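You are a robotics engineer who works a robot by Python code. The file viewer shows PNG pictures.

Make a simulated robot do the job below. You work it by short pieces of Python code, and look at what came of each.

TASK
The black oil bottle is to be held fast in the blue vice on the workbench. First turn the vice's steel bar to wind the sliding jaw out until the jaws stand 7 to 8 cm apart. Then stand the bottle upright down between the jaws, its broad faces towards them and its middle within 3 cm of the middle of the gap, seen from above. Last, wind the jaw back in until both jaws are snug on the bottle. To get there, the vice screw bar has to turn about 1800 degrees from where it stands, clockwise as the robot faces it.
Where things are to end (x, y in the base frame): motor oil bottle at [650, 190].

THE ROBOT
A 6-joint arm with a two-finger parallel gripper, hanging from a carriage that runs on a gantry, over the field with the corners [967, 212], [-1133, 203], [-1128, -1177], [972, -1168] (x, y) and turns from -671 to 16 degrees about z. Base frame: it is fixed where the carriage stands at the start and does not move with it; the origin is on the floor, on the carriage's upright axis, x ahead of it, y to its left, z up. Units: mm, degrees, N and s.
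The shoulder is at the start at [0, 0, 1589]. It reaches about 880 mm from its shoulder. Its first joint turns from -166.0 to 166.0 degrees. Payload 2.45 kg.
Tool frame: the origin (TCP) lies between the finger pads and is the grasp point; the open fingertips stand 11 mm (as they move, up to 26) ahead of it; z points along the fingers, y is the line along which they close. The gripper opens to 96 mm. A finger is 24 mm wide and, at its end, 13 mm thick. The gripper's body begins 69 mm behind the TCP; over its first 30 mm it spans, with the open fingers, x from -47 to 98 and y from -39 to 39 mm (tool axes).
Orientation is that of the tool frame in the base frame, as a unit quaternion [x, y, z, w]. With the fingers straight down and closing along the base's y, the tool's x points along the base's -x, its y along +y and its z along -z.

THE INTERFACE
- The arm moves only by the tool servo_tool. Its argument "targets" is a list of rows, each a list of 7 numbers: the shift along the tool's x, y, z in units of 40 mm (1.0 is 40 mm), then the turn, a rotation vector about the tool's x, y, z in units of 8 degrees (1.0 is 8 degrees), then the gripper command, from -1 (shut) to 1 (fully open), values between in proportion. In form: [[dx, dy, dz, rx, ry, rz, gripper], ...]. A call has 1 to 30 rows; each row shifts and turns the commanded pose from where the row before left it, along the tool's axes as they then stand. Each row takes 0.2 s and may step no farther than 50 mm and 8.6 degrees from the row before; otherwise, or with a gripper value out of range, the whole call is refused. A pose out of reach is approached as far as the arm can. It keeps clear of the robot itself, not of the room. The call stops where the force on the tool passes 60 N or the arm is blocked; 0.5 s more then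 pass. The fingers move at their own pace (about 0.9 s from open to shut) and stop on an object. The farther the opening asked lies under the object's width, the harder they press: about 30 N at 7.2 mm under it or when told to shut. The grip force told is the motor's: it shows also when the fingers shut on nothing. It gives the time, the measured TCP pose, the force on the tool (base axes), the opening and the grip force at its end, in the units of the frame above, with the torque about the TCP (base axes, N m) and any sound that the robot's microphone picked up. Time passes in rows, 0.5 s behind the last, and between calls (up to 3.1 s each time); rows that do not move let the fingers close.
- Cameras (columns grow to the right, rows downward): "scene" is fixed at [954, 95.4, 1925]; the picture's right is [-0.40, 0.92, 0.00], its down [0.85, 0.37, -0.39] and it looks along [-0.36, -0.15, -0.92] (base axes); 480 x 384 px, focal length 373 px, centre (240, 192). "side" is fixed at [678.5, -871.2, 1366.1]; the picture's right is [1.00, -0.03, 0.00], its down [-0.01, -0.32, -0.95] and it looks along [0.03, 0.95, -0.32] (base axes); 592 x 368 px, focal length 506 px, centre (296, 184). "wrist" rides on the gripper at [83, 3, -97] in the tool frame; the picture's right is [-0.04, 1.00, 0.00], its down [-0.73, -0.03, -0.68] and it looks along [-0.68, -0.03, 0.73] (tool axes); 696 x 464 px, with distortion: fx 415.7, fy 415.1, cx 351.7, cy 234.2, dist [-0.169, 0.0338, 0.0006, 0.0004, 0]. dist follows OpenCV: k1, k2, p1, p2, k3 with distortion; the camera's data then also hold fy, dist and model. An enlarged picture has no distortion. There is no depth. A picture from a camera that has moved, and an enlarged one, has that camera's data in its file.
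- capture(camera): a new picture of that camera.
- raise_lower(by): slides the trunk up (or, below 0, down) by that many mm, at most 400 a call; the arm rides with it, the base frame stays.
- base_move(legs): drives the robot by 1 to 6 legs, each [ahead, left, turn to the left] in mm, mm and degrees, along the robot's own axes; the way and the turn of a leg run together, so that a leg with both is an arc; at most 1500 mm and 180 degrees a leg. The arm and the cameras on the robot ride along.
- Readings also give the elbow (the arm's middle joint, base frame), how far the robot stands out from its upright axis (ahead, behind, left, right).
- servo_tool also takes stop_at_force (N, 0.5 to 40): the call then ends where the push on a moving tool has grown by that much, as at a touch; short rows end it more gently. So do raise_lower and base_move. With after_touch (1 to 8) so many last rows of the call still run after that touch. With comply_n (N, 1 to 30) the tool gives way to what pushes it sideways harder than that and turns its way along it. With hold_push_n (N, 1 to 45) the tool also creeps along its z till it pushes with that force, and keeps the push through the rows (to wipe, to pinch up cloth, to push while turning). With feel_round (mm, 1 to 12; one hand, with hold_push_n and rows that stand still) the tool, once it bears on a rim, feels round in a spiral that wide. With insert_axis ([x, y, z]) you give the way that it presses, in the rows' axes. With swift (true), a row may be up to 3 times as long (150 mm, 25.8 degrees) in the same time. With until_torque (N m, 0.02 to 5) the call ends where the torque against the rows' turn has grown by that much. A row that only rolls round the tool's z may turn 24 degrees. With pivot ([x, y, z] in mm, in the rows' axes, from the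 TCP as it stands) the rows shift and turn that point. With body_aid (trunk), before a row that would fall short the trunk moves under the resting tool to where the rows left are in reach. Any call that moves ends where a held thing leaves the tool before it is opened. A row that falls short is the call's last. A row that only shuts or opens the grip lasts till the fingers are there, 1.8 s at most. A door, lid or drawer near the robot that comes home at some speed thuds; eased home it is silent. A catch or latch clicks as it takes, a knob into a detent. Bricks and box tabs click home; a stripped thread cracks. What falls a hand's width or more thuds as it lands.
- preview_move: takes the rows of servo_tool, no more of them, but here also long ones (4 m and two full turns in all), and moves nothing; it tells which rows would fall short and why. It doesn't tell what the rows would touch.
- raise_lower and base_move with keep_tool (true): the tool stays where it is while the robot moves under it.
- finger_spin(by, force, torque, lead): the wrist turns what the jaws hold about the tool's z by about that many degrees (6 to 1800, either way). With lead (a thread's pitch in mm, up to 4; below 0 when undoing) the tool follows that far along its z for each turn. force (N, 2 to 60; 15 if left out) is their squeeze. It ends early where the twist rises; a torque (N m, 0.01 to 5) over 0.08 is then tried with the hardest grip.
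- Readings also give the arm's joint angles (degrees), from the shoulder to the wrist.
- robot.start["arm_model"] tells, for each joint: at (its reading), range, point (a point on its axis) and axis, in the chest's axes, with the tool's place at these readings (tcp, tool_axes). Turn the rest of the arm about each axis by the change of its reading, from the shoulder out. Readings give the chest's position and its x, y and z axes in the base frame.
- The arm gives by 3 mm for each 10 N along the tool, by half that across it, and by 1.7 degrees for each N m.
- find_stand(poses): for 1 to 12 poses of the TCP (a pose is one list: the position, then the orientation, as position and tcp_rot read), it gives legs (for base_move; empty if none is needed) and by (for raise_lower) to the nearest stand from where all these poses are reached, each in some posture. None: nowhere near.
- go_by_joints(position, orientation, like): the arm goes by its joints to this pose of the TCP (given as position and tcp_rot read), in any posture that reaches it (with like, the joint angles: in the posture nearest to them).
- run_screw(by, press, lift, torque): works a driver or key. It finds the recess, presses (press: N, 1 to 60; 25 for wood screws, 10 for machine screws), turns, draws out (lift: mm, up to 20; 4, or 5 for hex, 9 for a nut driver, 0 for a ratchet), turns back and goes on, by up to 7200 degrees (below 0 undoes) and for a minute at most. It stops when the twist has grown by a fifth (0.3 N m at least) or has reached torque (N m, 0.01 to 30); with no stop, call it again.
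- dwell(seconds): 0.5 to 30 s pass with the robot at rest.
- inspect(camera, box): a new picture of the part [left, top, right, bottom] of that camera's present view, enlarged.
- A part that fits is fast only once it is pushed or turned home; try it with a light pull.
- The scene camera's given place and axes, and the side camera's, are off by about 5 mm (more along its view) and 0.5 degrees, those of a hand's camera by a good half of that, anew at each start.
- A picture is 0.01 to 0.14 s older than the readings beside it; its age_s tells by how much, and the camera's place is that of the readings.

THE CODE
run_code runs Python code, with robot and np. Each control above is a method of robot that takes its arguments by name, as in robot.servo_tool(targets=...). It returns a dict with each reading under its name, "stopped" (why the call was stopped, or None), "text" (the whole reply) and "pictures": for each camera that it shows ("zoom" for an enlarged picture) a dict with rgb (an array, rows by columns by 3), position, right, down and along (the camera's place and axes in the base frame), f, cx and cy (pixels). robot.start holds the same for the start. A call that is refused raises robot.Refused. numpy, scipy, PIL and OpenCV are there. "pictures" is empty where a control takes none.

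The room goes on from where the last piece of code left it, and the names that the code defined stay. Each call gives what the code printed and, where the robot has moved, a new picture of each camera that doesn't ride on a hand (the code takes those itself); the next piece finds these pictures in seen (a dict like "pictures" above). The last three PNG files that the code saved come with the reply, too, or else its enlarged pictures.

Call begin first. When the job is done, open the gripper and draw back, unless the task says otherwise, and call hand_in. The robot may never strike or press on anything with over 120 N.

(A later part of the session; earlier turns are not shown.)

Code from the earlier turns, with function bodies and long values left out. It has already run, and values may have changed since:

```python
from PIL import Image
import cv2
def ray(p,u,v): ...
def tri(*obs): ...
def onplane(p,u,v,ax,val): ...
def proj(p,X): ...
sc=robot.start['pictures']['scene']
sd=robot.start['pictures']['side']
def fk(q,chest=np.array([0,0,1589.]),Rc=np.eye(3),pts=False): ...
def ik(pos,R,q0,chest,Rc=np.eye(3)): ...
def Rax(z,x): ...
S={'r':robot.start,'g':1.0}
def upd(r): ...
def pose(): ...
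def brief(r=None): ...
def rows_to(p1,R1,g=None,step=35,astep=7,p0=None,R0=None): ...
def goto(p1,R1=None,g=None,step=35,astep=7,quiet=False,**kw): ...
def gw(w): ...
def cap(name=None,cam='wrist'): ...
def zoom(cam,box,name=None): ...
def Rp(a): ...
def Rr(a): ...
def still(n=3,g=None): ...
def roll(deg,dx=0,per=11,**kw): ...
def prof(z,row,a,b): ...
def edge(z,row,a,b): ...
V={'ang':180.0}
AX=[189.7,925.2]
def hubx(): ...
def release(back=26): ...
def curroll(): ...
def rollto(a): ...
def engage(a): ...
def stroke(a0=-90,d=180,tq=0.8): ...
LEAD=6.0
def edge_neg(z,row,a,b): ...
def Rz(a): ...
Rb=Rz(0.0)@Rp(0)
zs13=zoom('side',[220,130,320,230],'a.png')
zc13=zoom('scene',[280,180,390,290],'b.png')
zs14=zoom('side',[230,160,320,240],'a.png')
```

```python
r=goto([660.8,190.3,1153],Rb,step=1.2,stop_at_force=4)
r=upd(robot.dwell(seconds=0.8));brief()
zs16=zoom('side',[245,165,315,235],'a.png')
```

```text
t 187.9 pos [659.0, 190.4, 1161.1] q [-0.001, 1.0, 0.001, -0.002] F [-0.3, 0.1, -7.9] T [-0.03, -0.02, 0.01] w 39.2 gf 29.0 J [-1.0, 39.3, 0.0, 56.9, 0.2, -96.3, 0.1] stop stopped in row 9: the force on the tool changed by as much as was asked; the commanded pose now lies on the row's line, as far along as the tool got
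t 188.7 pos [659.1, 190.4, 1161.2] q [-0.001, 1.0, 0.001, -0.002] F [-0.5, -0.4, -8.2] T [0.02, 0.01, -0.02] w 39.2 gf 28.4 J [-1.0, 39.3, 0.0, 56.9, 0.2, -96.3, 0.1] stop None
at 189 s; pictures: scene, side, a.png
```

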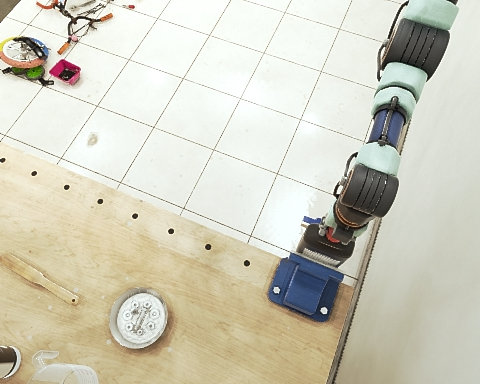

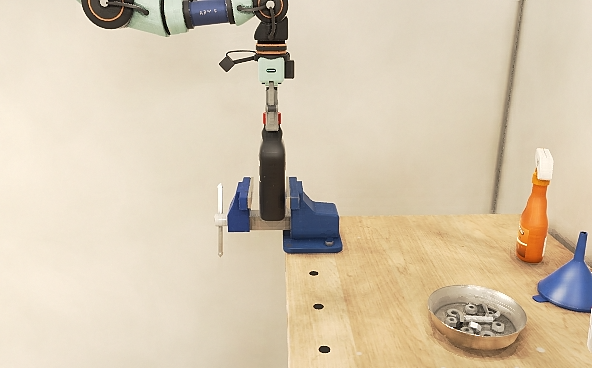

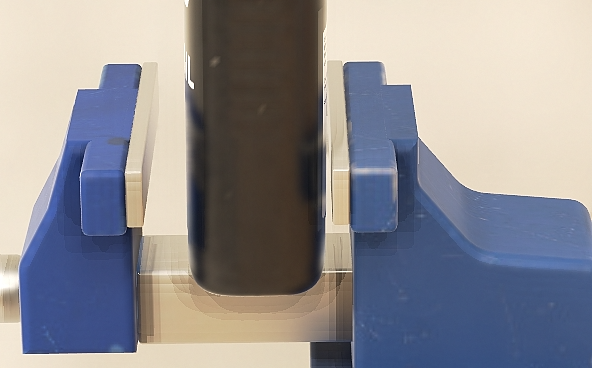

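```python
def nudge(d,n=3):
    p,R=pose();v=R.T@np.array(d,float)/40
    return upd(robot.servo_tool(targets=[[*map(float,v),0,0,0,S['g']]]+[[0,0,0,0,0,0,S['g']]]*n))
nudge([1.5,0,0]);brief()
for i in range(8):
    r=nudge([0,0,-0.9]);brief()
    if r['ft_force'][2]>-1.5: break
zs17=zoom('side',[245,165,315,235],'a.png')
```

```text
t 189.5 pos [660.4, 189.8, 1162.5] q [-0.001, 1.0, 0.001, -0.002] F [0.3, 0.8, -8.2] T [-0.04, -0.03, 0.0] w 39.2 gf 28.7 J [-1.0, 39.7, 0.0, 56.3, 0.2, -96.0, 0.1] stop None
t 190.4 pos [661.6, 190.7, 1163.2] q [-0.001, 1.0, 0.001, -0.002] F [0.3, 1.1, -6.7] T [0.01, 0.0, 0.0] w 39.2 gf 28.6 J [-0.9, 39.8, 0.0, 56.0, 0.2, -95.9, 0.1] stop None
t 191.3 pos [661.4, 190.8, 1163.2] q [-0.001, 1.0, 0.001, -0.001] F [-0.8, 0.2, -3.0] T [0.02, -0.05, 0.01] w 39.2 gf 29.1 J [-0.9, 39.6, 0.0, 56.3, 0.2, -95.9, 0.1] stop None
t 192.2 pos [661.6, 191.1, 1163.2] q [-0.001, 1.0, 0.001, -0.002] F [-0.7, 0.9, 0.7] T [-0.01, 0.0, 0.01] w 39.2 gf 28.6 J [-1.0, 39.7, 0.0, 56.1, 0.1, -95.9, 0.1] stop None
at 192 s; pictures: scene, side, a.png
```

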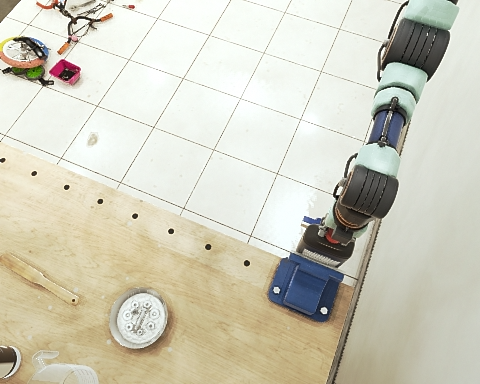

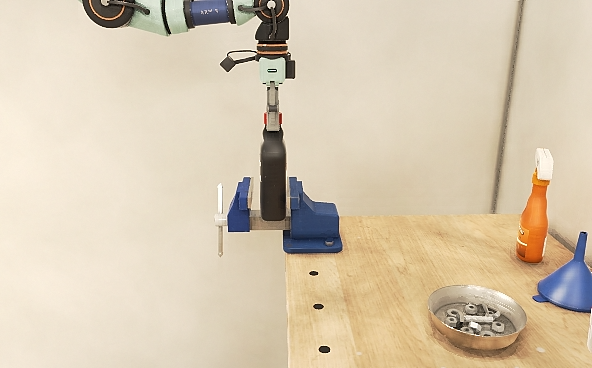

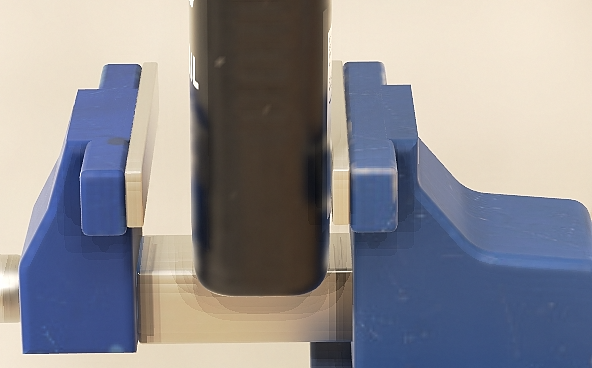

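```python
still(4,gw(47));brief()
c7=cap('a.png')
upd(robot.dwell(seconds=1.0));brief()
c8=cap('b.png')
zs18=zoom('side',[225,100,325,240],'c.png')
```

```text
t 194.4 pos [661.7, 190.8, 1162.6] q [-0.001, 1.0, 0.001, -0.002] F [-0.6, -0.4, -0.1] T [0.04, -0.03, 0.01] w 46.9 gf 0.2 J [-1.0, 39.7, 0.0, 56.1, 0.2, -96.0, 0.2] stop None
t 195.4 pos [661.7, 190.8, 1162.7] q [-0.001, 1.0, 0.001, -0.002] F [0.4, 0.9, 0.4] T [0.07, 0.01, 0.02] w 46.9 gf 0.1 J [-1.0, 39.7, 0.0, 56.1, 0.2, -96.0, 0.2] stop None
at 195 s; pictures: scene, side, a.png, b.png, c.png
```

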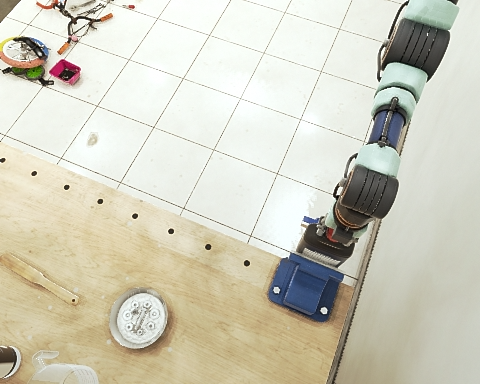

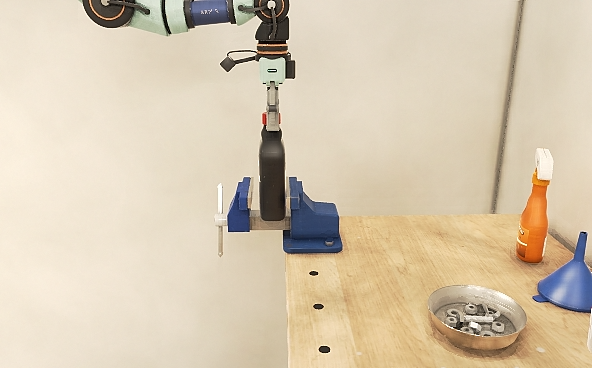

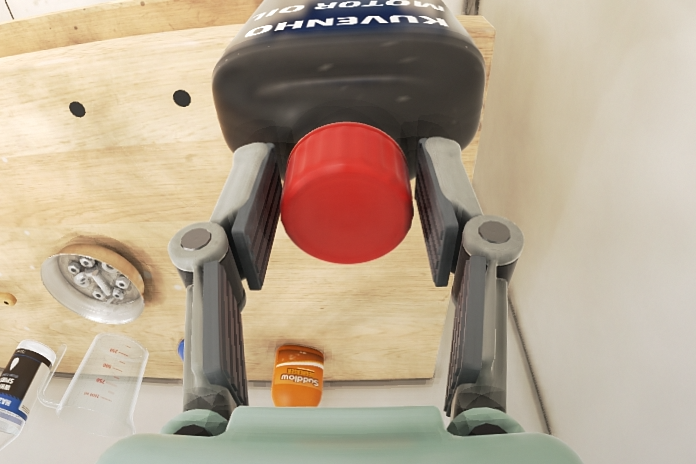

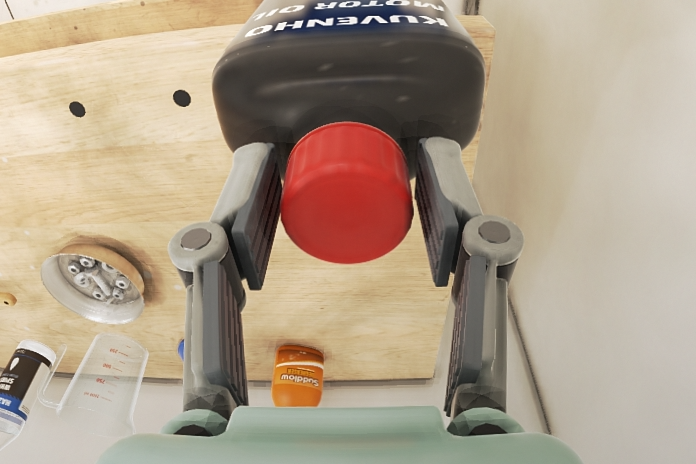

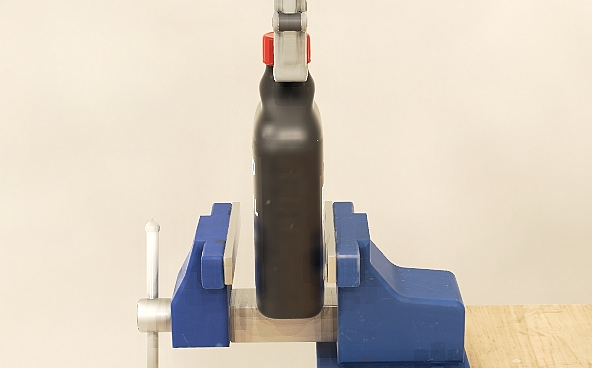

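```python
still(3,gw(70))
goto([661,190.5,1235],Rb,step=15)
r=upd(robot.base_move(legs=[[-102,0,0]]));brief();print(r['chest position'])
v3=cap('a.png')
chz=r['chest position'][2]
rows=rows_to([460,190,chz-224],Rr(0))
t=robot.preview_move(targets=rows)['text'];print(t)
if 'every row' in t:
    goto([460,190,chz-224],Rr(0),g=gw(46))
    upd(robot.raise_lower(by=-300));brief()
    upd(robot.raise_lower(by=-(pose()[0][2]-925)));brief()
    wh=cap('b.png')
    zs19=zoom('side',[200,100,330,260],'c.png')
```

```text
t 197.9 pos [660.3, 189.6, 1230.8] q [-0.001, 1.0, -0.003, 0.001] F [0.1, 0.4, -0.6] T [-0.05, 0.03, -0.01] w 70.1 gf 0.1 J [-1.2, 40.7, 0.0, 67.3, -0.3, -107.9, 0.2] stop None
t 199.2 pos [559.0, 191.2, 1232.4] q [0.0, 1.0, -0.003, 0.001] F [-0.1, 0.5, 1.1] T [0.0, 0.02, -0.04] w 70.1 gf 0.1 J [-1.2, 40.8, 0.0, 67.2, -0.3, -108.0, 0.2] stop None
[-0.9, 188.6, 1637.5]
every row is in reach
t 202.4 pos [459.7, 189.3, 1413.5] q [0.002, 0.708, 0.0, 0.707] F [0.4, -0.2, 1.0] T [0.0, 0.01, -0.01] w 45.9 gf 0.0 J [-1.1, -12.1, 0.0, 134.0, -0.8, -32.0, 0.8] stop None
t 206.6 pos [458.9, 189.5, 1114.1] q [0.002, 0.707, 0.0, 0.707] F [-0.2, 0.0, -0.3] T [0.01, -0.03, 0.03] w 45.9 gf 0.1 J [-1.2, -12.2, 0.0, 133.8, -0.8, -31.6, 0.8] stop None
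t 209.5 pos [459.6, 189.9, 925.9] q [0.002, 0.708, 0.0, 0.707] F [-0.8, -0.2, 0.3] T [0.04, 0.01, -0.02] w 45.9 gf 0.2 J [-1.2, -12.0, 0.0, 134.1, -0.8, -32.1, 0.8] stop None
at 209 s; pictures: scene, side, a.png, b.png, c.png
```

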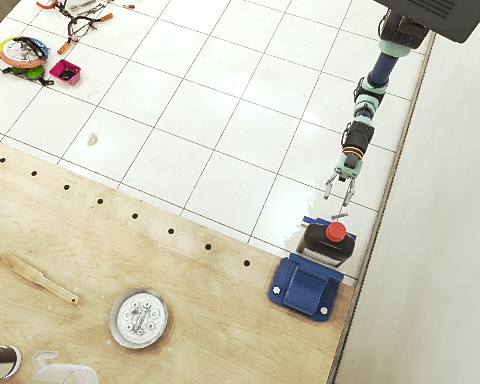

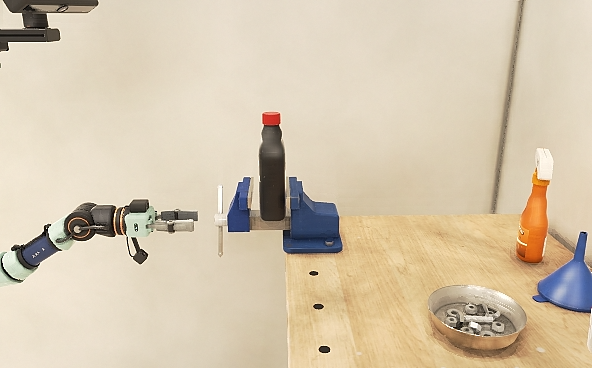

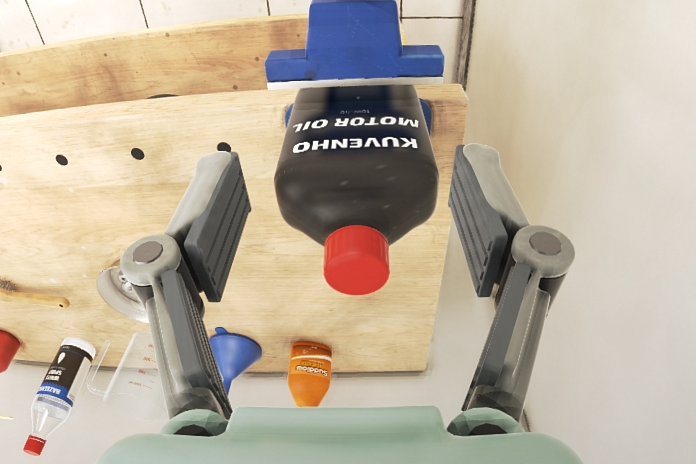

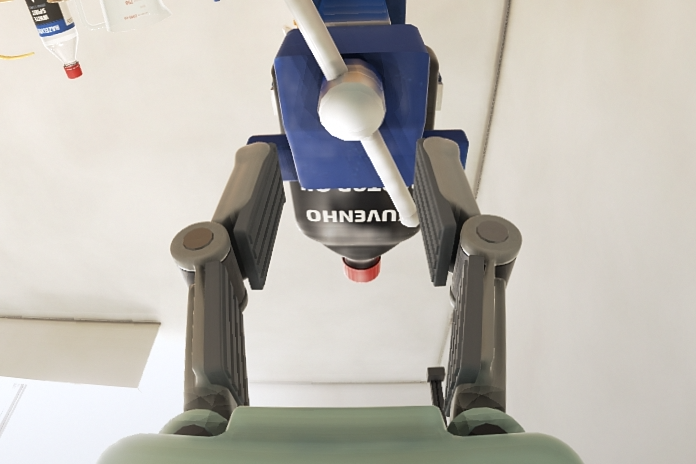

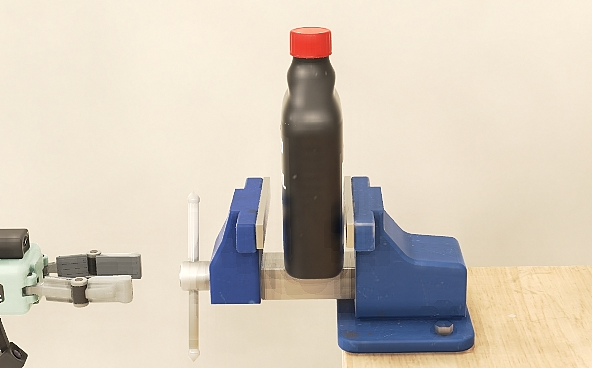

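```python
print(onplane(wh,351.5,112,0,558.7-6*V['ang']/360))
goto([hubx()-35,*AX],Rr(0))
rollto(160);brief()
engage(160);brief()
wi=cap('b.png')
b=curroll()
r=roll(-250,dx=LEAD*250/360,until_torque=0.5)
V['ang']+=curroll()-b;brief();print(V)
z=zoom('side',[215,100,325,240],'a.png')
```

```text
[530.5 189.5 925.2]
t 210.2 pos [489.1, 190.7, 922.9] q [-0.002, 0.709, 0.001, 0.705] F [-0.3, 0.4, 0.6] T [0.0, 0.01, 0.03] w 45.9 gf 0.1 J [-1.0, -7.2, 0.0, 129.1, 0.2, -32.1, -0.3] stop None
t 212.3 pos [487.6, 188.5, 923.0] q [0.698, 0.123, 0.695, 0.12] F [-0.2, -0.4, 0.0] T [-0.02, -0.03, 0.02] w 45.9 gf 0.0 J [-0.9, -7.2, 0.0, 129.3, 0.3, -32.4, 160.0] stop None
t 215.3 pos [524.4, 190.9, 923.9] q [0.697, 0.121, 0.695, 0.127] F [-0.6, -3.0, 1.6] T [0.03, -0.02, 0.03] w 29.7 gf 29.7 J [-1.5, -1.6, 0.0, 123.6, -1.9, -32.1, 161.5] stop None
t 221.7 pos [528.2, 190.3, 926.2] q [-0.498, 0.5, -0.499, 0.503] F [1.8, -0.3, 5.6] T [0.0, -0.1, 0.01] w 29.7 gf 29.8 J [-1.2, -1.1, 0.0, 123.1, -0.6, -31.9, -89.2] stop None
{'ang': 1441.6487698338, 'roll': 159.95641338205624}
at 222 s; pictures: scene, side, b.png, a.png
```

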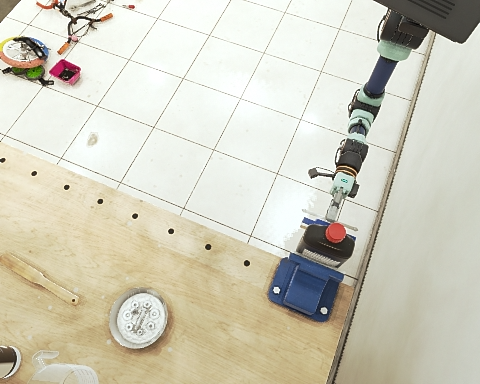

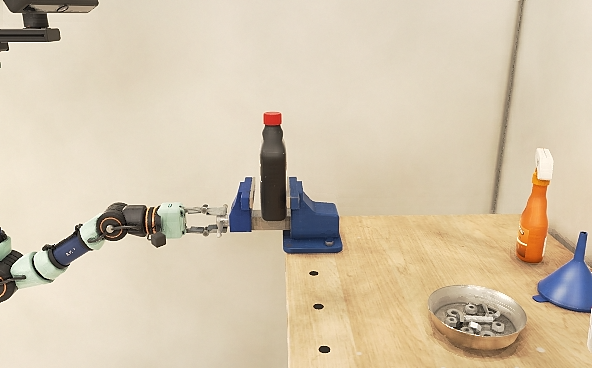

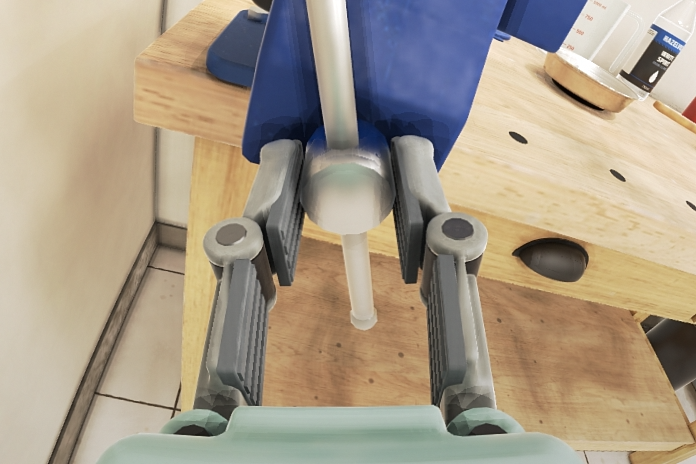

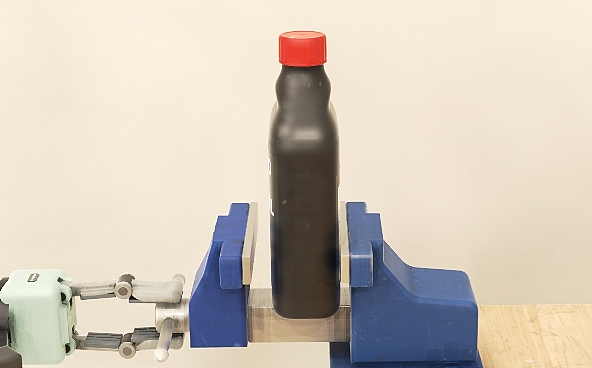

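```python
for i in range(4):
    r=stroke(90,-180,0.4)
    z=zoom('side',[205,175,295,245]);print(V['ang'],edge_neg(z,25,200,345))
    if r['stopped']: break
z=zoom('side',[215,100,325,240],'a.png')
z20=zoom('side',[240,165,310,225],'b.png')
```

```text
t 234.4 pos [532.5, 189.2, 925.9] q [0.5, -0.498, 0.504, -0.498] F [2.2, -0.6, 2.5] T [0.0, -0.31, 0.02] w 29.4 gf 29.8 J [-1.3, -0.5, 0.0, 122.5, -1.1, -31.7, -89.4] stop None
1261.2489057369398 274.2741935483871
t 247.3 pos [535.3, 189.9, 926.0] q [0.499, -0.501, 0.503, -0.497] F [4.1, -4.1, 1.4] T [0.04, -0.13, -0.16] w 29.5 gf 29.9 J [-1.5, 0.1, 0.0, 122.0, -2.0, -32.1, -88.5] stop None
1080.7906510352143 281.12545454545455
t 260.0 pos [537.5, 190.6, 925.2] q [-0.496, 0.499, -0.5, 0.504] F [2.7, 3.6, 2.4] T [0.06, -0.29, 0.1] w 29.7 gf 29.7 J [-1.1, 0.3, 0.0, 121.3, -0.7, -31.2, -89.1] stop None
901.1336155626859 288.0043630017452
t 273.0 pos [540.8, 189.8, 926.0] q [-0.498, 0.496, -0.501, 0.505] F [1.0, 2.1, 4.6] T [0.08, 0.24, -0.03] w 28.9 gf 30.1 J [-0.7, 0.8, 0.0, 120.6, 0.9, -30.8, -90.6] stop None
721.0161674982547 294.93355481727576
at 273 s; pictures: scene, side, a.png, b.png
```

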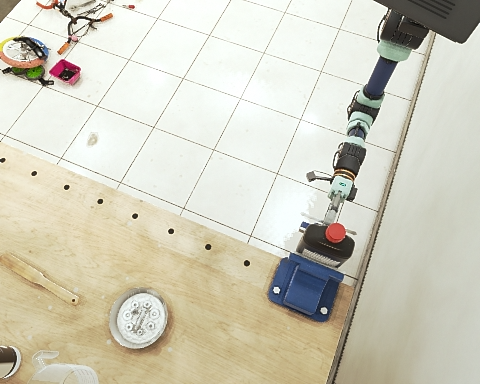

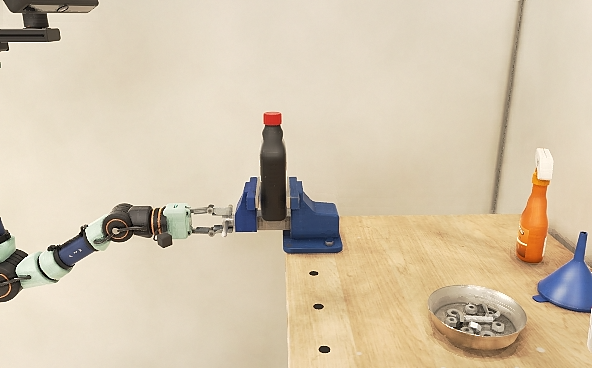

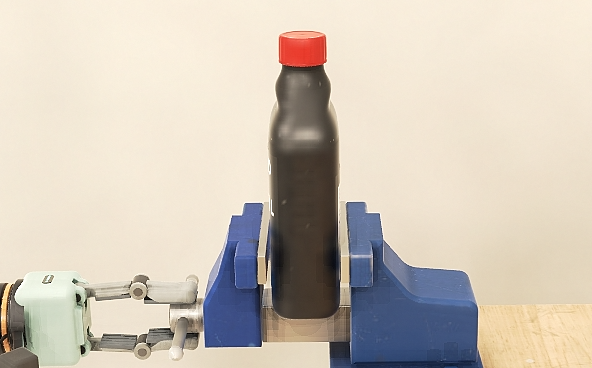

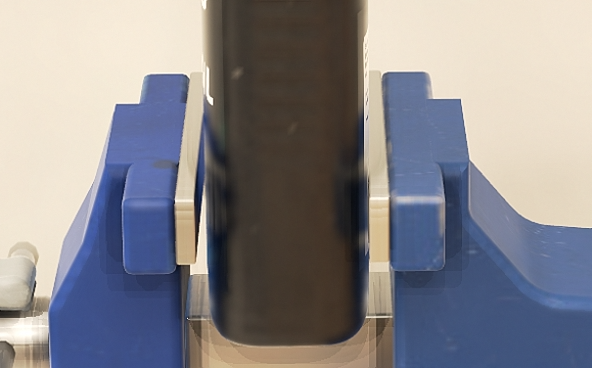

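```python
release(); rollto(90); engage(90); brief()
LOG=[]
def stepturn(d,nst=3):
    n=int(np.ceil(abs(d)/8));b=curroll()
    r=upd(robot.servo_tool(targets=[[0,0,-LEAD*d/360/n/40,0,0,d/n/8,-1]]*n+[[0,0,0,0,0,0,-1]]*nst,until_torque=0.5))
    V['ang']+=curroll()-b
    z=zoom('side',[205,175,295,245]);e=edge_neg(z,25,200,345)
    LOG.append((V['ang'],r['wrist_torque'][0],e))
    print(round(V['ang'],1),round(curroll(),1),'T',r['wrist_torque'],'F',r['ft_force'],'w',r['gripper_width'],'edge',round(e,2),r['stopped'])
    return r
for d in [-40,-40,-32,-24,-24,-16,-16,-16,-16,-16,-12]:
    r=stepturn(d)
    if r['stopped'] or r['wrist_torque'][0]>0.22: break
z21=zoom('side',[240,165,310,225],'a.png')
wj=cap('b.png')
```

```text
t 281.1 pos [540.1, 190.1, 926.7] q [0.496, 0.497, 0.502, 0.505] F [-2.3, 1.7, 6.1] T [-0.02, -0.39, 0.08] w 29.2 gf 29.9 J [-1.3, 0.5, 0.0, 120.9, -1.1, -30.6, 90.8] stop None
681.1 49.9 T [0.1, -0.27, 0.14] F [-1.0, -0.8, 4.5] w 29.2 edge 296.52 None
641.1 9.9 T [0.05, -0.1, -0.2] F [0.3, -2.1, 2.5] w 29.2 edge 298.02 None
608.9 -22.3 T [0.11, -0.23, -0.35] F [0.7, -2.0, 2.7] w 29.2 edge 299.06 None
585.1 -46.1 T [0.16, 0.0, -0.03] F [0.9, -2.5, 2.6] w 29.6 edge 299.99 None
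561.6 -69.7 T [0.24, 0.23, 0.02] F [-0.9, -3.8, 3.9] w 29.8 edge 300.63 None
at 289 s; pictures: scene, side, a.png, b.png
```

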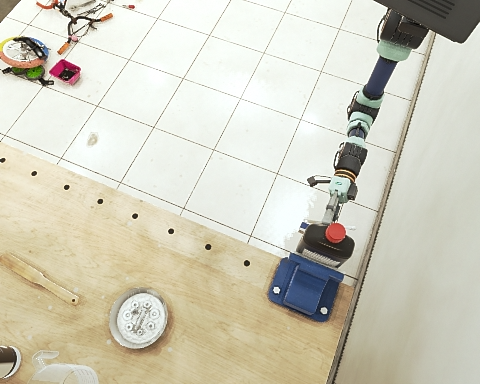

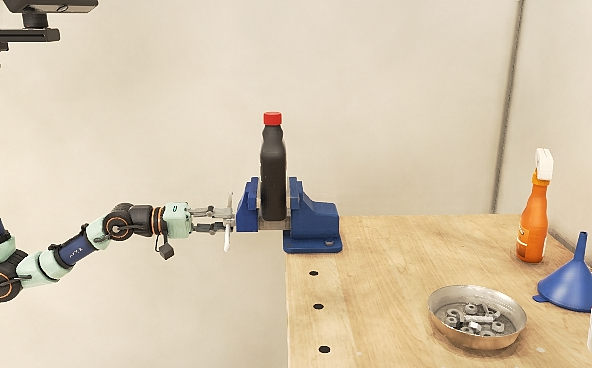

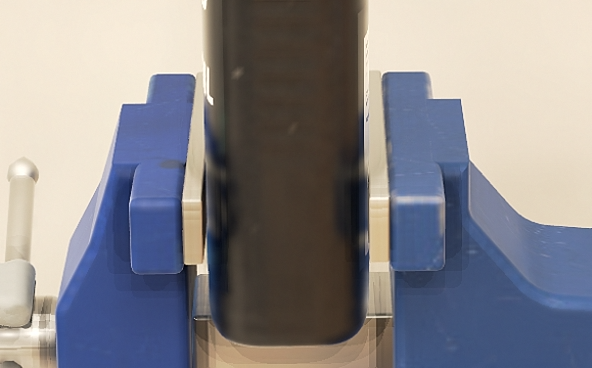

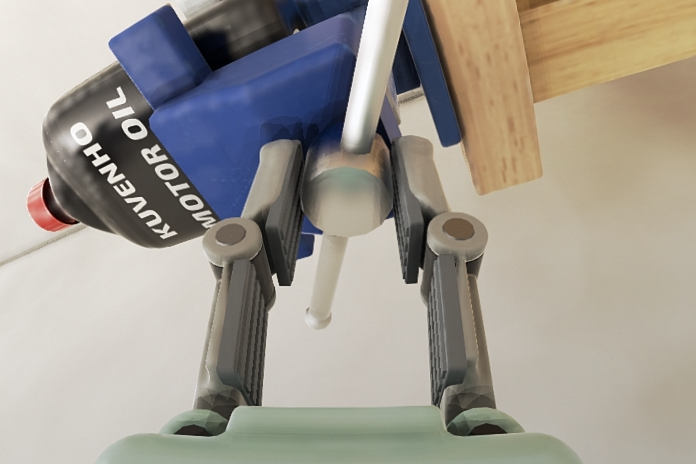

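```python
def barang():
    p=zoom('wrist',[250,220,450,353],'c.png');return p
for i in range(8):
    b=curroll()
    r=upd(robot.servo_tool(targets=[[0,0,0,0,0,-3/8,-1]]*2+[[0,0,0,0,0,0,-1]]*4,until_torque=0.3))
    z=zoom('side',[205,175,295,245]);e=edge_neg(z,25,200,345)
    print(round(curroll(),1),'T',r['wrist_torque'],'F',r['ft_force'],'w',r['gripper_width'],'edge',round(e,2),r['stopped'])
    if r['stopped'] or r['wrist_torque'][0]>0.42: break
z22=zoom('side',[240,165,310,225],'a.png')
wk=cap('b.png')
```

```text
-75.9 T [0.22, 0.01, 0.0] F [0.8, -3.7, 6.1] w 29.8 edge 300.64 None
-82.1 T [0.24, 0.08, -0.08] F [-0.2, -4.7, 6.4] w 29.1 edge 300.64 None
-83.9 T [-0.14, -0.13, 0.02] F [0.3, -0.4, 0.1] w 29.1 edge 300.64 stopped in row 3: the torque grew by the amount asked; the commanded pose is now the measured one
at 293 s; pictures: scene, side, a.png, b.png
```

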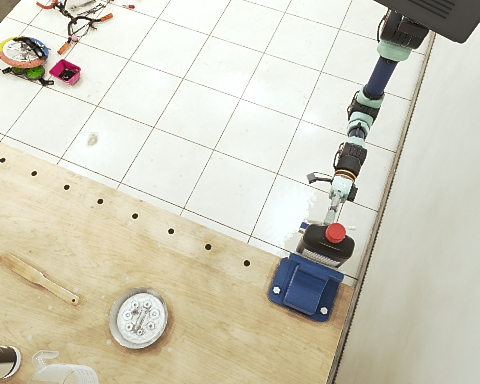

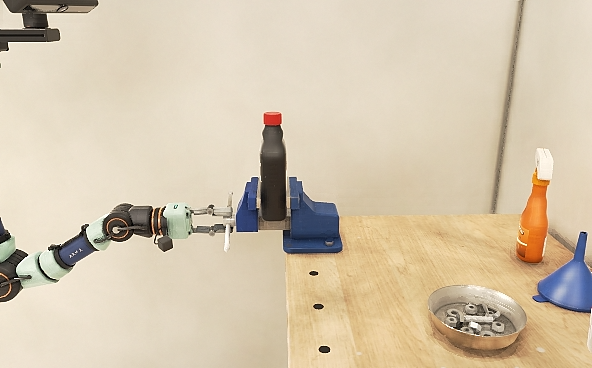

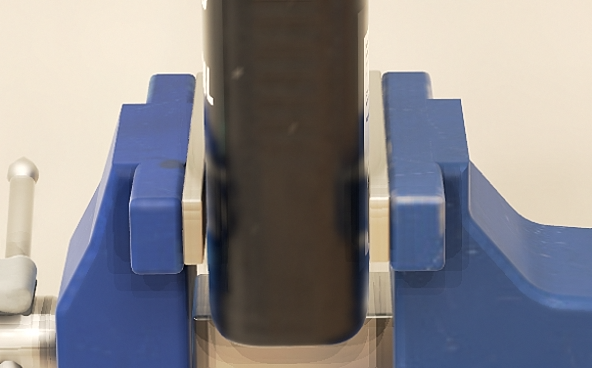

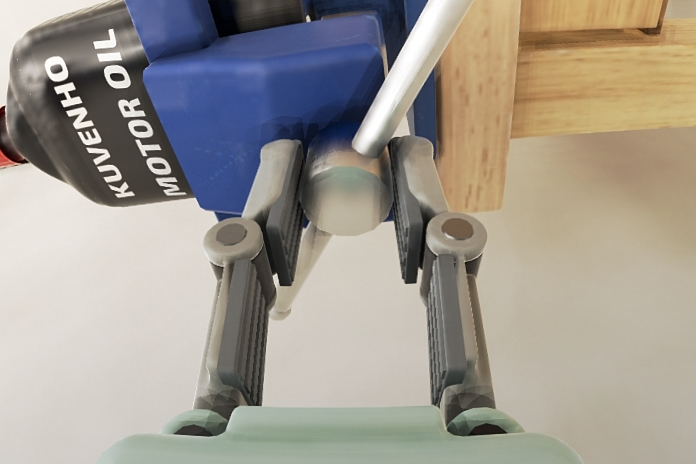

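```python
def tip():
    z=zoom('side',[222,180,247,200]);return z
t0=tip()
for i in range(24):
    r=upd(robot.servo_tool(targets=[[0,0,0,0,0,-0.6/8,-1]]+[[0,0,0,0,0,0,-1]]*4))
    z=zoom('side',[205,175,295,245]);e=edge_neg(z,25,200,345)
    print(round(curroll(),1),'T',r['wrist_torque'],'F',r['ft_force'],'w',r['gripper_width'],'edge',round(e,2),r['stopped'])
    if r['stopped'] or r['wrist_torque'][0]>0.42: break
z23=zoom('side',[240,165,310,225],'a.png')
wl=cap('b.png')
```

```text
-83.7 T [0.1, -0.34, 0.08] F [0.1, 0.8, 0.1] w 29.1 edge 300.65 None
-84.0 T [0.44, -0.09, 0.06] F [2.4, 0.9, -1.2] w 29.1 edge 300.65 None
at 295 s; pictures: scene, side, a.png, b.png
```

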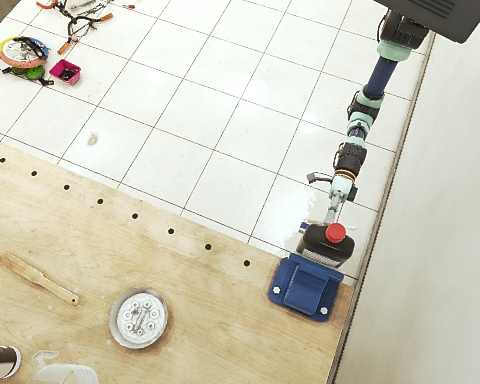

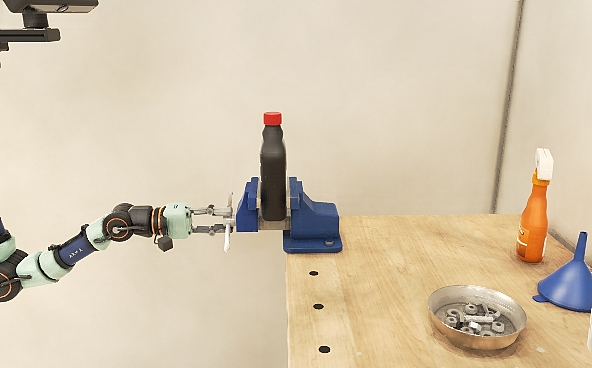

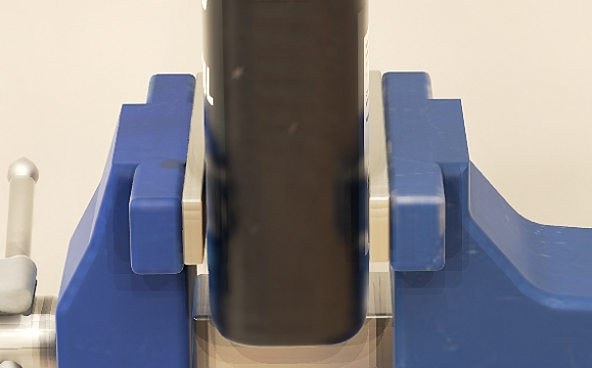

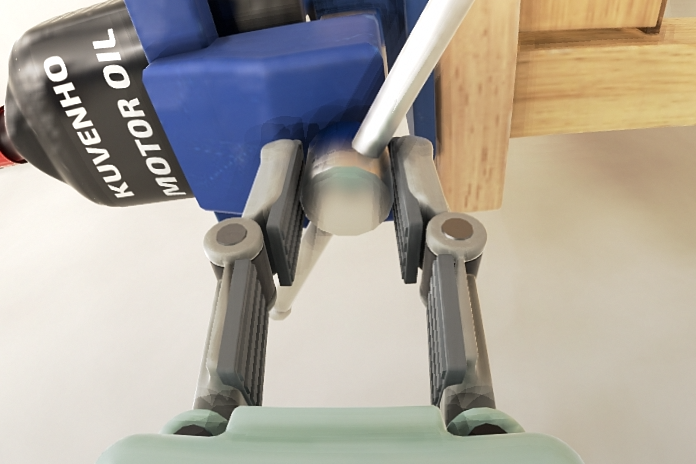

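```python
ta=zoom('side',[222,180,247,200])
for i in range(8):
    r=upd(robot.servo_tool(targets=[[0,0,0,0,0,-0.35/8,-1]]+[[0,0,0,0,0,0,-1]]*4))
    z=zoom('side',[205,175,295,245]);e=edge_neg(z,25,200,345)
    print(round(curroll(),1),'T',r['wrist_torque'],'F',r['ft_force'],'w',r['gripper_width'],'edge',round(e,2),r['stopped'])
    if r['stopped'] or r['wrist_torque'][0]>0.6: break
tb=zoom('side',[222,180,247,200])
Image.fromarray(np.hstack([ta['rgb'],tb['rgb']])).save('a.png')
wl=cap('b.png')
```

```text
-84.5 T [0.48, 0.26, -0.03] F [2.7, -0.1, 0.1] w 29.1 edge 300.64 None
-84.7 T [0.3, -0.12, 0.02] F [1.1, 0.9, -1.2] w 29.5 edge 300.65 None
-85.1 T [0.5, 0.32, -0.01] F [1.7, 1.4, 0.4] w 29.5 edge 300.65 None
-85.4 T [0.41, 0.08, 0.02] F [0.6, 0.4, 0.1] w 29.5 edge 300.65 None
-85.5 T [0.41, -0.23, 0.05] F [1.9, 1.5, -0.4] w 29.5 edge 300.65 None
-86.0 T [0.46, -0.03, 0.05] F [1.2, 1.0, -0.8] w 29.5 edge 300.64 None
-86.4 T [0.46, -0.26, 0.02] F [-0.5, -0.2, -0.6] w 29.5 edge 300.66 None
-86.8 T [0.47, -0.1, 0.01] F [-0.8, -0.5, 0.5] w 29.5 edge 300.65 None
at 304 s; pictures: scene, side, a.png, b.png
```

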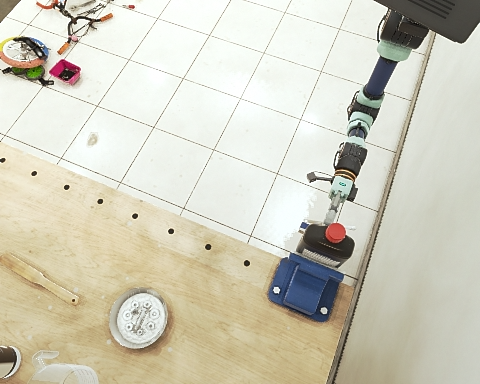

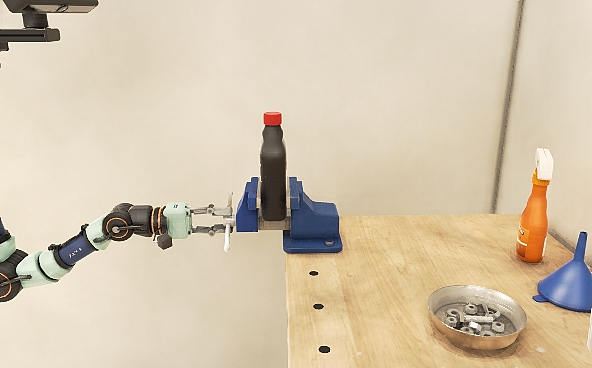

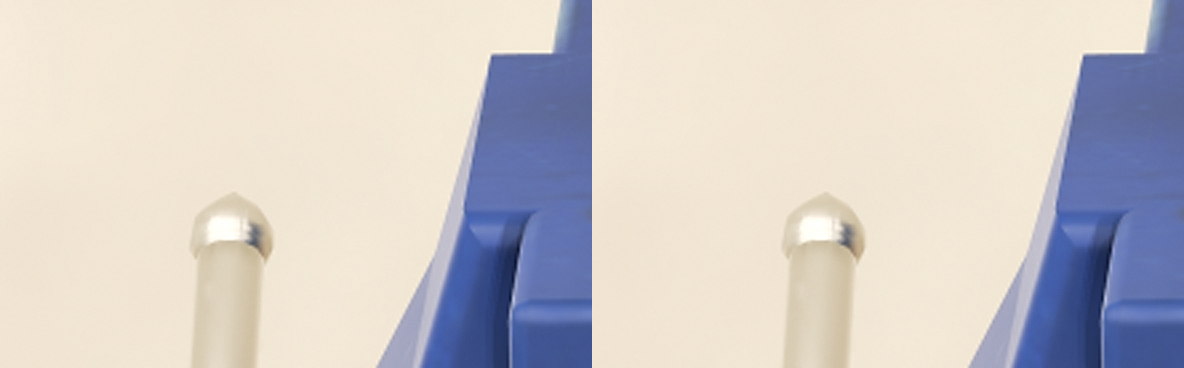

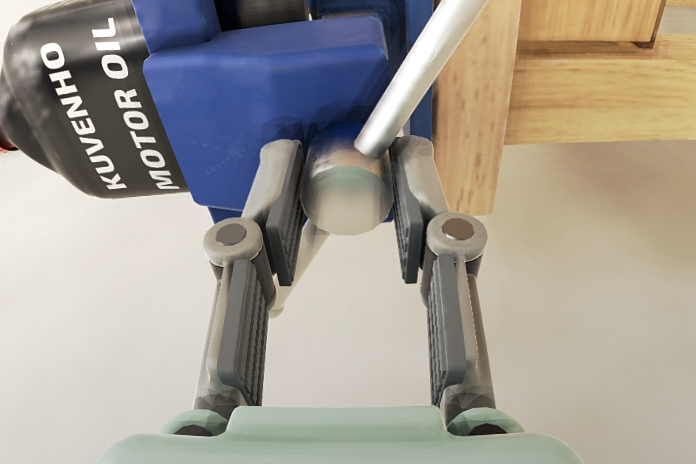

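```python
still(4,gw(50));brief()
p,R=pose()
goto(p+[-30,0,0],R,step=10)
goto([465,190,925],Rr(0),astep=8)
z=zoom('side',[205,175,295,245]);print('edge',edge_neg(z,25,200,345))
upd(robot.raise_lower(by=300));upd(robot.raise_lower(by=190));brief();print(S['r']['chest position'])
rows=rows_to([555,190,1235],Rp(0))
t=robot.preview_move(targets=rows)['text'];print(t)
if 'every row' in t:
    goto([555,190,1235],Rp(0),g=gw(66))
    v4=cap('a.png')
    r=upd(robot.base_move(legs=[[104,0,0]]));brief()
    goto([661,190.5,1200],Rp(0),step=12)
    v5=cap('b.png')
    zs24=zoom('side',[235,70,315,150],'c.png')
```

```text
t 304.9 pos [540.9, 190.8, 927.0] q [-0.485, 0.506, -0.495, 0.514] F [0.4, -0.2, 0.3] T [0.03, 0.02, 0.0] w 50.4 gf 0.1 J [-1.3, 0.8, 0.0, 120.4, -1.3, -30.3, -86.6] stop None
t 305.9 pos [510.6, 190.4, 925.6] q [-0.485, 0.506, -0.495, 0.514] F [-0.5, 1.0, -0.6] T [0.01, 0.0, -0.02] w 50.4 gf 0.1 J [-1.4, -3.9, 0.0, 125.7, -1.6, -31.0, -86.4] stop None
t 308.4 pos [464.2, 190.2, 925.4] q [0.002, 0.709, 0.003, 0.705] F [-0.5, -0.6, -0.3] T [0.02, 0.02, 0.03] w 50.4 gf 0.0 J [-1.1, -11.0, 0.0, 133.3, -0.5, -32.7, 0.8] stop None
edge 300.6394230769231
t 315.3 pos [466.2, 189.8, 1414.5] q [0.0, 0.709, 0.001, 0.705] F [0.2, 0.9, -0.4] T [-0.04, -0.03, -0.02] w 50.4 gf 0.1 J [-1.2, -10.8, 0.0, 133.1, -0.5, -32.7, 0.6] stop None
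[-1.1, 188.6, 1639.7]
every row is in reach
t 318.4 pos [552.9, 190.3, 1235.8] q [0.001, 1.0, 0.002, -0.003] F [-0.4, 0.1, 0.8] T [0.01, -0.02, -0.01] w 66.6 gf 0.1 J [-1.0, 40.4, 0.0, 68.7, 0.1, -109.5, 0.2] stop None
t 319.7 pos [657.7, 189.2, 1236.7] q [0.001, 1.0, 0.001, -0.002] F [0.3, -0.1, -0.8] T [-0.02, -0.02, -0.07] w 66.6 gf 0.0 J [-1.0, 40.2, 0.0, 69.0, 0.1, -109.5, 0.2] stop None
t 321.0 pos [659.6, 191.1, 1199.2] q [0.001, 1.0, 0.001, -0.002] F [0.6, -0.1, -0.5] T [0.01, -0.01, 0.01] w 66.6 gf 0.1 J [-1.2, 39.6, 0.0, 63.2, 0.1, -103.0, 0.4] stop None
at 321 s; pictures: scene, side, a.png, b.png, c.png
```

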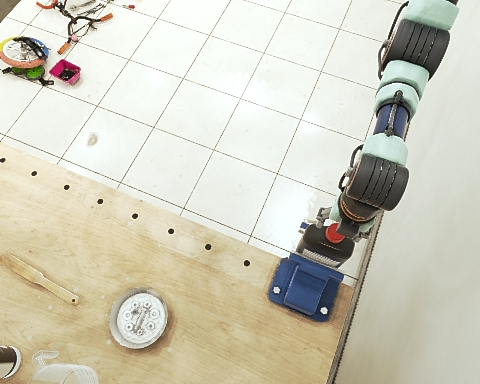

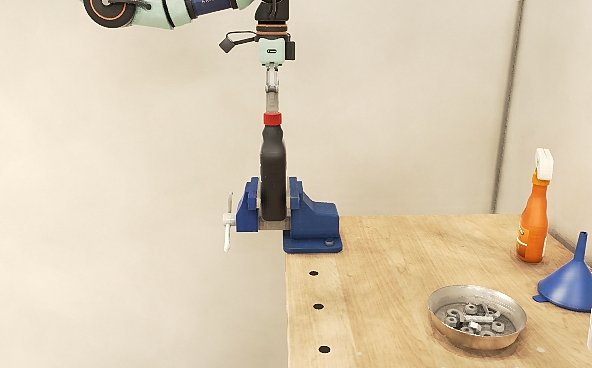

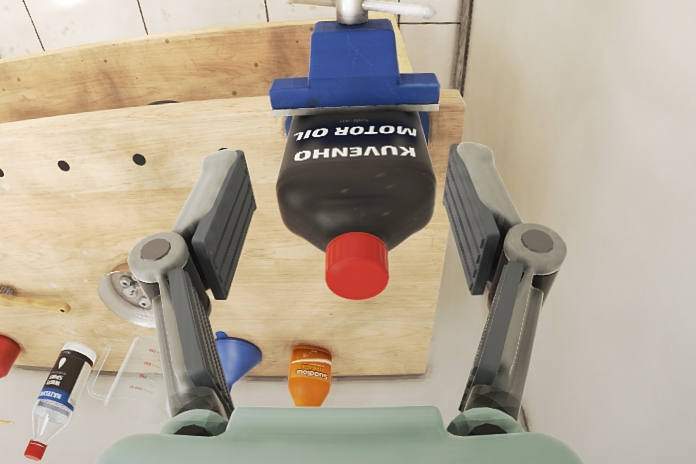

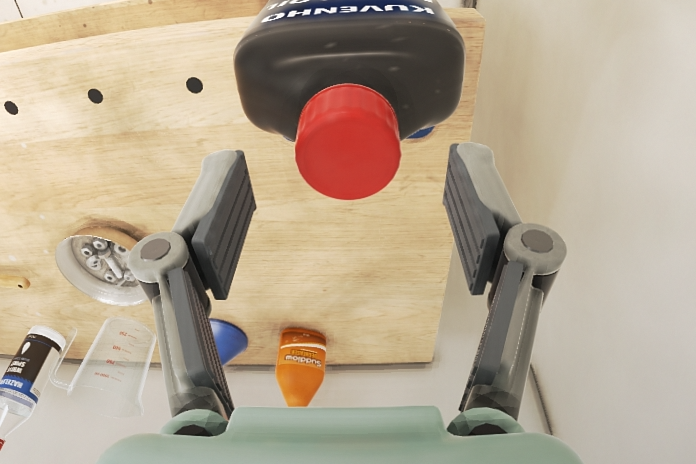

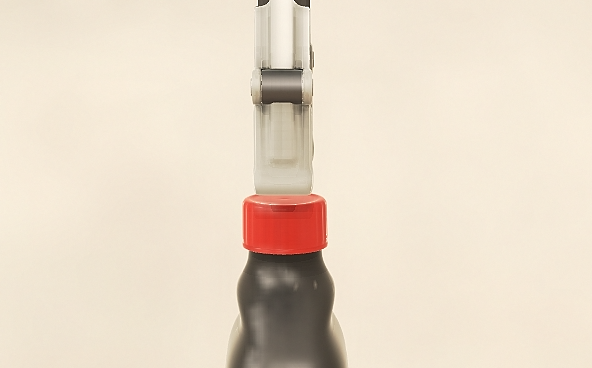

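```python
goto([660,190.6,1164],Rp(0),step=8,stop_at_force=5)
still(3,gw(48));still(4,-1.0);brief()
za=zoom('side',[245,185,305,230])
for i in range(8):
    r=nudge([0,0,1.0]);brief()
    if r['ft_force'][2]<-17 or r['stopped']: break
r=upd(robot.dwell(seconds=1.5));brief()
zb=zoom('side',[245,185,305,230])
for k in range(10):
    if S['r']['ft_force'][2]>-2.5: break
    nudge([0,0,-1.0],2)
brief()
still(4,gw(70));brief()
Image.fromarray(np.hstack([za['rgb'],zb['rgb']])).save('a.png')
print(cv2.phaseCorrelate(za['rgb'][150:330,200:400].mean(2),zb['rgb'][150:330,200:400].mean(2)))
```

```text
t 322.8 pos [662.4, 190.1, 1163.4] q [0.001, 1.0, -0.001, 0.003] F [-0.2, 0.7, 0.0] T [-0.01, 0.01, 0.02] w 66.6 gf 0.0 J [-1.2, 39.0, 0.0, 57.7, -0.2, -96.3, 0.4] stop None
t 325.4 pos [663.2, 189.7, 1164.0] q [-0.001, 1.0, 0.0, 0.004] F [0.8, 3.2, -0.6] T [0.03, -0.01, 0.01] w 39.3 gf 30.0 J [-1.1, 38.9, 0.0, 57.9, 0.0, -96.4, 0.3] stop None
t 326.3 pos [663.2, 189.6, 1164.0] q [-0.001, 1.0, 0.0, 0.004] F [1.9, 2.7, -0.2] T [0.06, -0.02, 0.0] w 39.3 gf 29.8 J [-1.1, 38.9, 0.0, 57.9, 0.0, -96.4, 0.3] stop None
t 327.2 pos [663.2, 189.6, 1164.1] q [-0.001, 1.0, 0.0, 0.004] F [1.0, 2.8, -2.4] T [0.06, -0.05, -0.03] w 39.3 gf 29.9 J [-1.1, 39.0, 0.0, 57.8, 0.0, -96.4, 0.3] stop None
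t 328.1 pos [663.2, 189.5, 1164.1] q [-0.001, 1.0, 0.001, 0.004] F [2.7, 3.1, -4.7] T [0.07, -0.06, 0.02] w 39.3 gf 29.6 J [-1.1, 39.0, 0.0, 57.8, 0.0, -96.4, 0.3] stop None
t 329.0 pos [663.1, 189.4, 1164.1] q [-0.001, 1.0, 0.001, 0.004] F [3.1, 2.4, -7.5] T [0.08, -0.06, 0.0] w 39.3 gf 30.3 J [-1.1, 38.9, 0.0, 57.8, 0.1, -96.4, 0.3] stop None
t 329.9 pos [663.0, 189.3, 1164.2] q [-0.001, 1.0, 0.001, 0.004] F [8.1, 3.1, -10.9] T [0.11, -0.11, 0.0] w 39.3 gf 30.0 J [-1.1, 38.8, 0.0, 58.1, 0.1, -96.4, 0.3] stop None
t 330.8 pos [663.0, 189.2, 1164.2] q [0.001, 1.0, 0.001, 0.005] F [9.0, 3.9, -13.2] T [0.1, -0.12, -0.01] w 39.3 gf 29.9 J [-1.1, 38.7, 0.0, 58.3, 0.1, -96.4, 0.3] stop None
t 331.7 pos [663.0, 189.2, 1164.3] q [0.001, 1.0, 0.001, 0.005] F [8.7, 0.1, -16.2] T [0.08, -0.15, -0.01] w 39.3 gf 30.0 J [-1.1, 38.7, 0.0, 58.2, 0.1, -96.4, 0.3] stop None
t 332.6 pos [663.0, 189.2, 1164.3] q [0.0, 1.0, 0.001, 0.005] F [10.4, -0.2, -18.8] T [0.04, -0.19, -0.02] w 39.3 gf 29.4 J [-1.1, 38.7, 0.0, 58.3, 0.1, -96.4, 0.3] stop None
t 334.1 pos [663.0, 189.3, 1164.4] q [0.0, 1.0, 0.001, 0.005] F [9.3, 0.0, -16.7] T [0.11, -0.2, 0.04] w 39.3 gf 30.3 J [-1.1, 38.7, 0.0, 58.3, 0.1, -96.4, 0.3] stop None
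t 338.3 pos [662.2, 189.0, 1164.5] q [0.0, 1.0, 0.001, 0.005] F [2.0, -0.1, -1.7] T [0.13, -0.17, 0.04] w 39.3 gf 29.9 J [-1.1, 38.9, 0.0, 58.0, 0.1, -96.4, 0.3] stop None
t 339.7 pos [661.9, 188.7, 1165.9] q [-0.001, 1.0, -0.001, 0.0] F [0.2, 0.3, -0.3] T [-0.02, 0.02, 0.0] w 69.9 gf 0.2 J [-1.1, 39.2, 0.0, 57.6, -0.1, -96.8, 0.3] stop None
((0.05534587179599271, -0.31577624073092636), 0.9980138283296249)
at 340 s; pictures: scene, side, a.png
```

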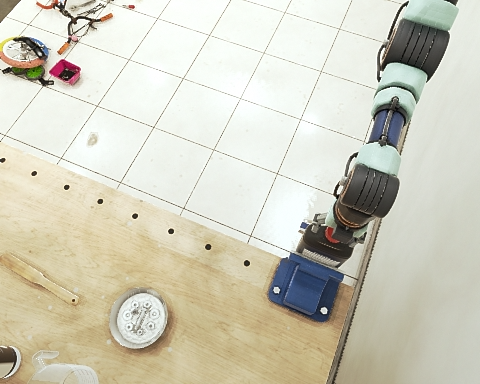

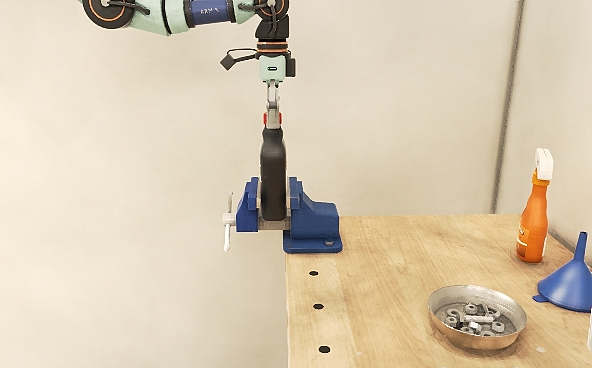

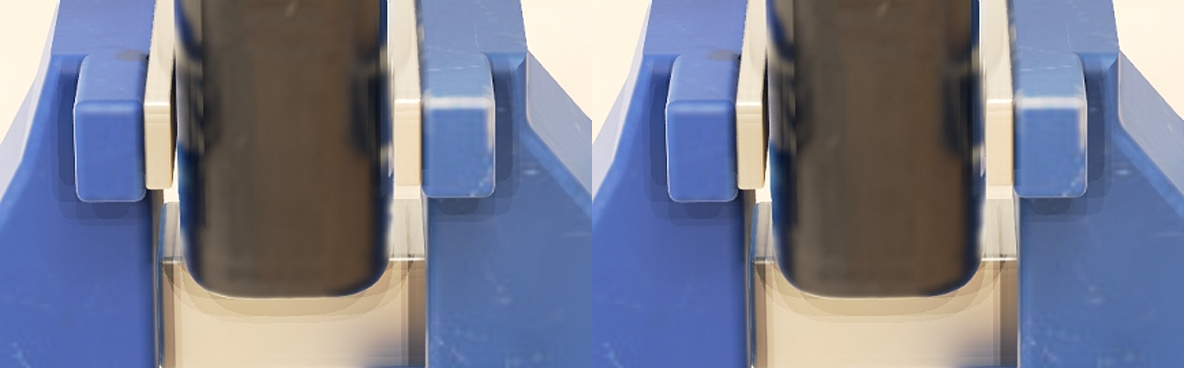

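```python
still(2,1.0)
goto([660,190,1240],Rp(0),step=15)
r=upd(robot.base_move(legs=[[-260,-150,0]]));brief()
upd(robot.dwell(seconds=3))
zf=zoom('side',[200,100,350,260],'a.png')
zg=zoom('scene',[270,205,380,330],'b.png')
z=zoom('side',[205,175,295,245]);print('edge',edge_neg(z,25,200,345))
print('cap',tri((sd,273,114),(sc,337.5,231)))
```

```text
t 342.1 pos [660.6, 189.5, 1240.9] q [0.0, 1.0, -0.001, 0.003] F [-0.4, -0.1, 0.2] T [-0.02, 0.01, 0.0] w 96.0 gf 0.0 J [-1.2, 40.5, 0.0, 69.6, -0.1, -109.8, 0.3] stop None
t 344.3 pos [392.9, 40.9, 1242.1] q [0.002, 1.0, 0.0, 0.001] F [-0.2, 0.4, -0.1] T [0.02, 0.01, -0.03] w 96.0 gf 0.0 J [-1.2, 40.6, 0.0, 69.4, -0.1, -109.8, 0.3] stop None
edge 300.53061224489795
cap (array([ 663.1,  192.8, 1162.9]), [3.8, 3.8])
at 347 s; pictures: scene, side, a.png, b.png
```

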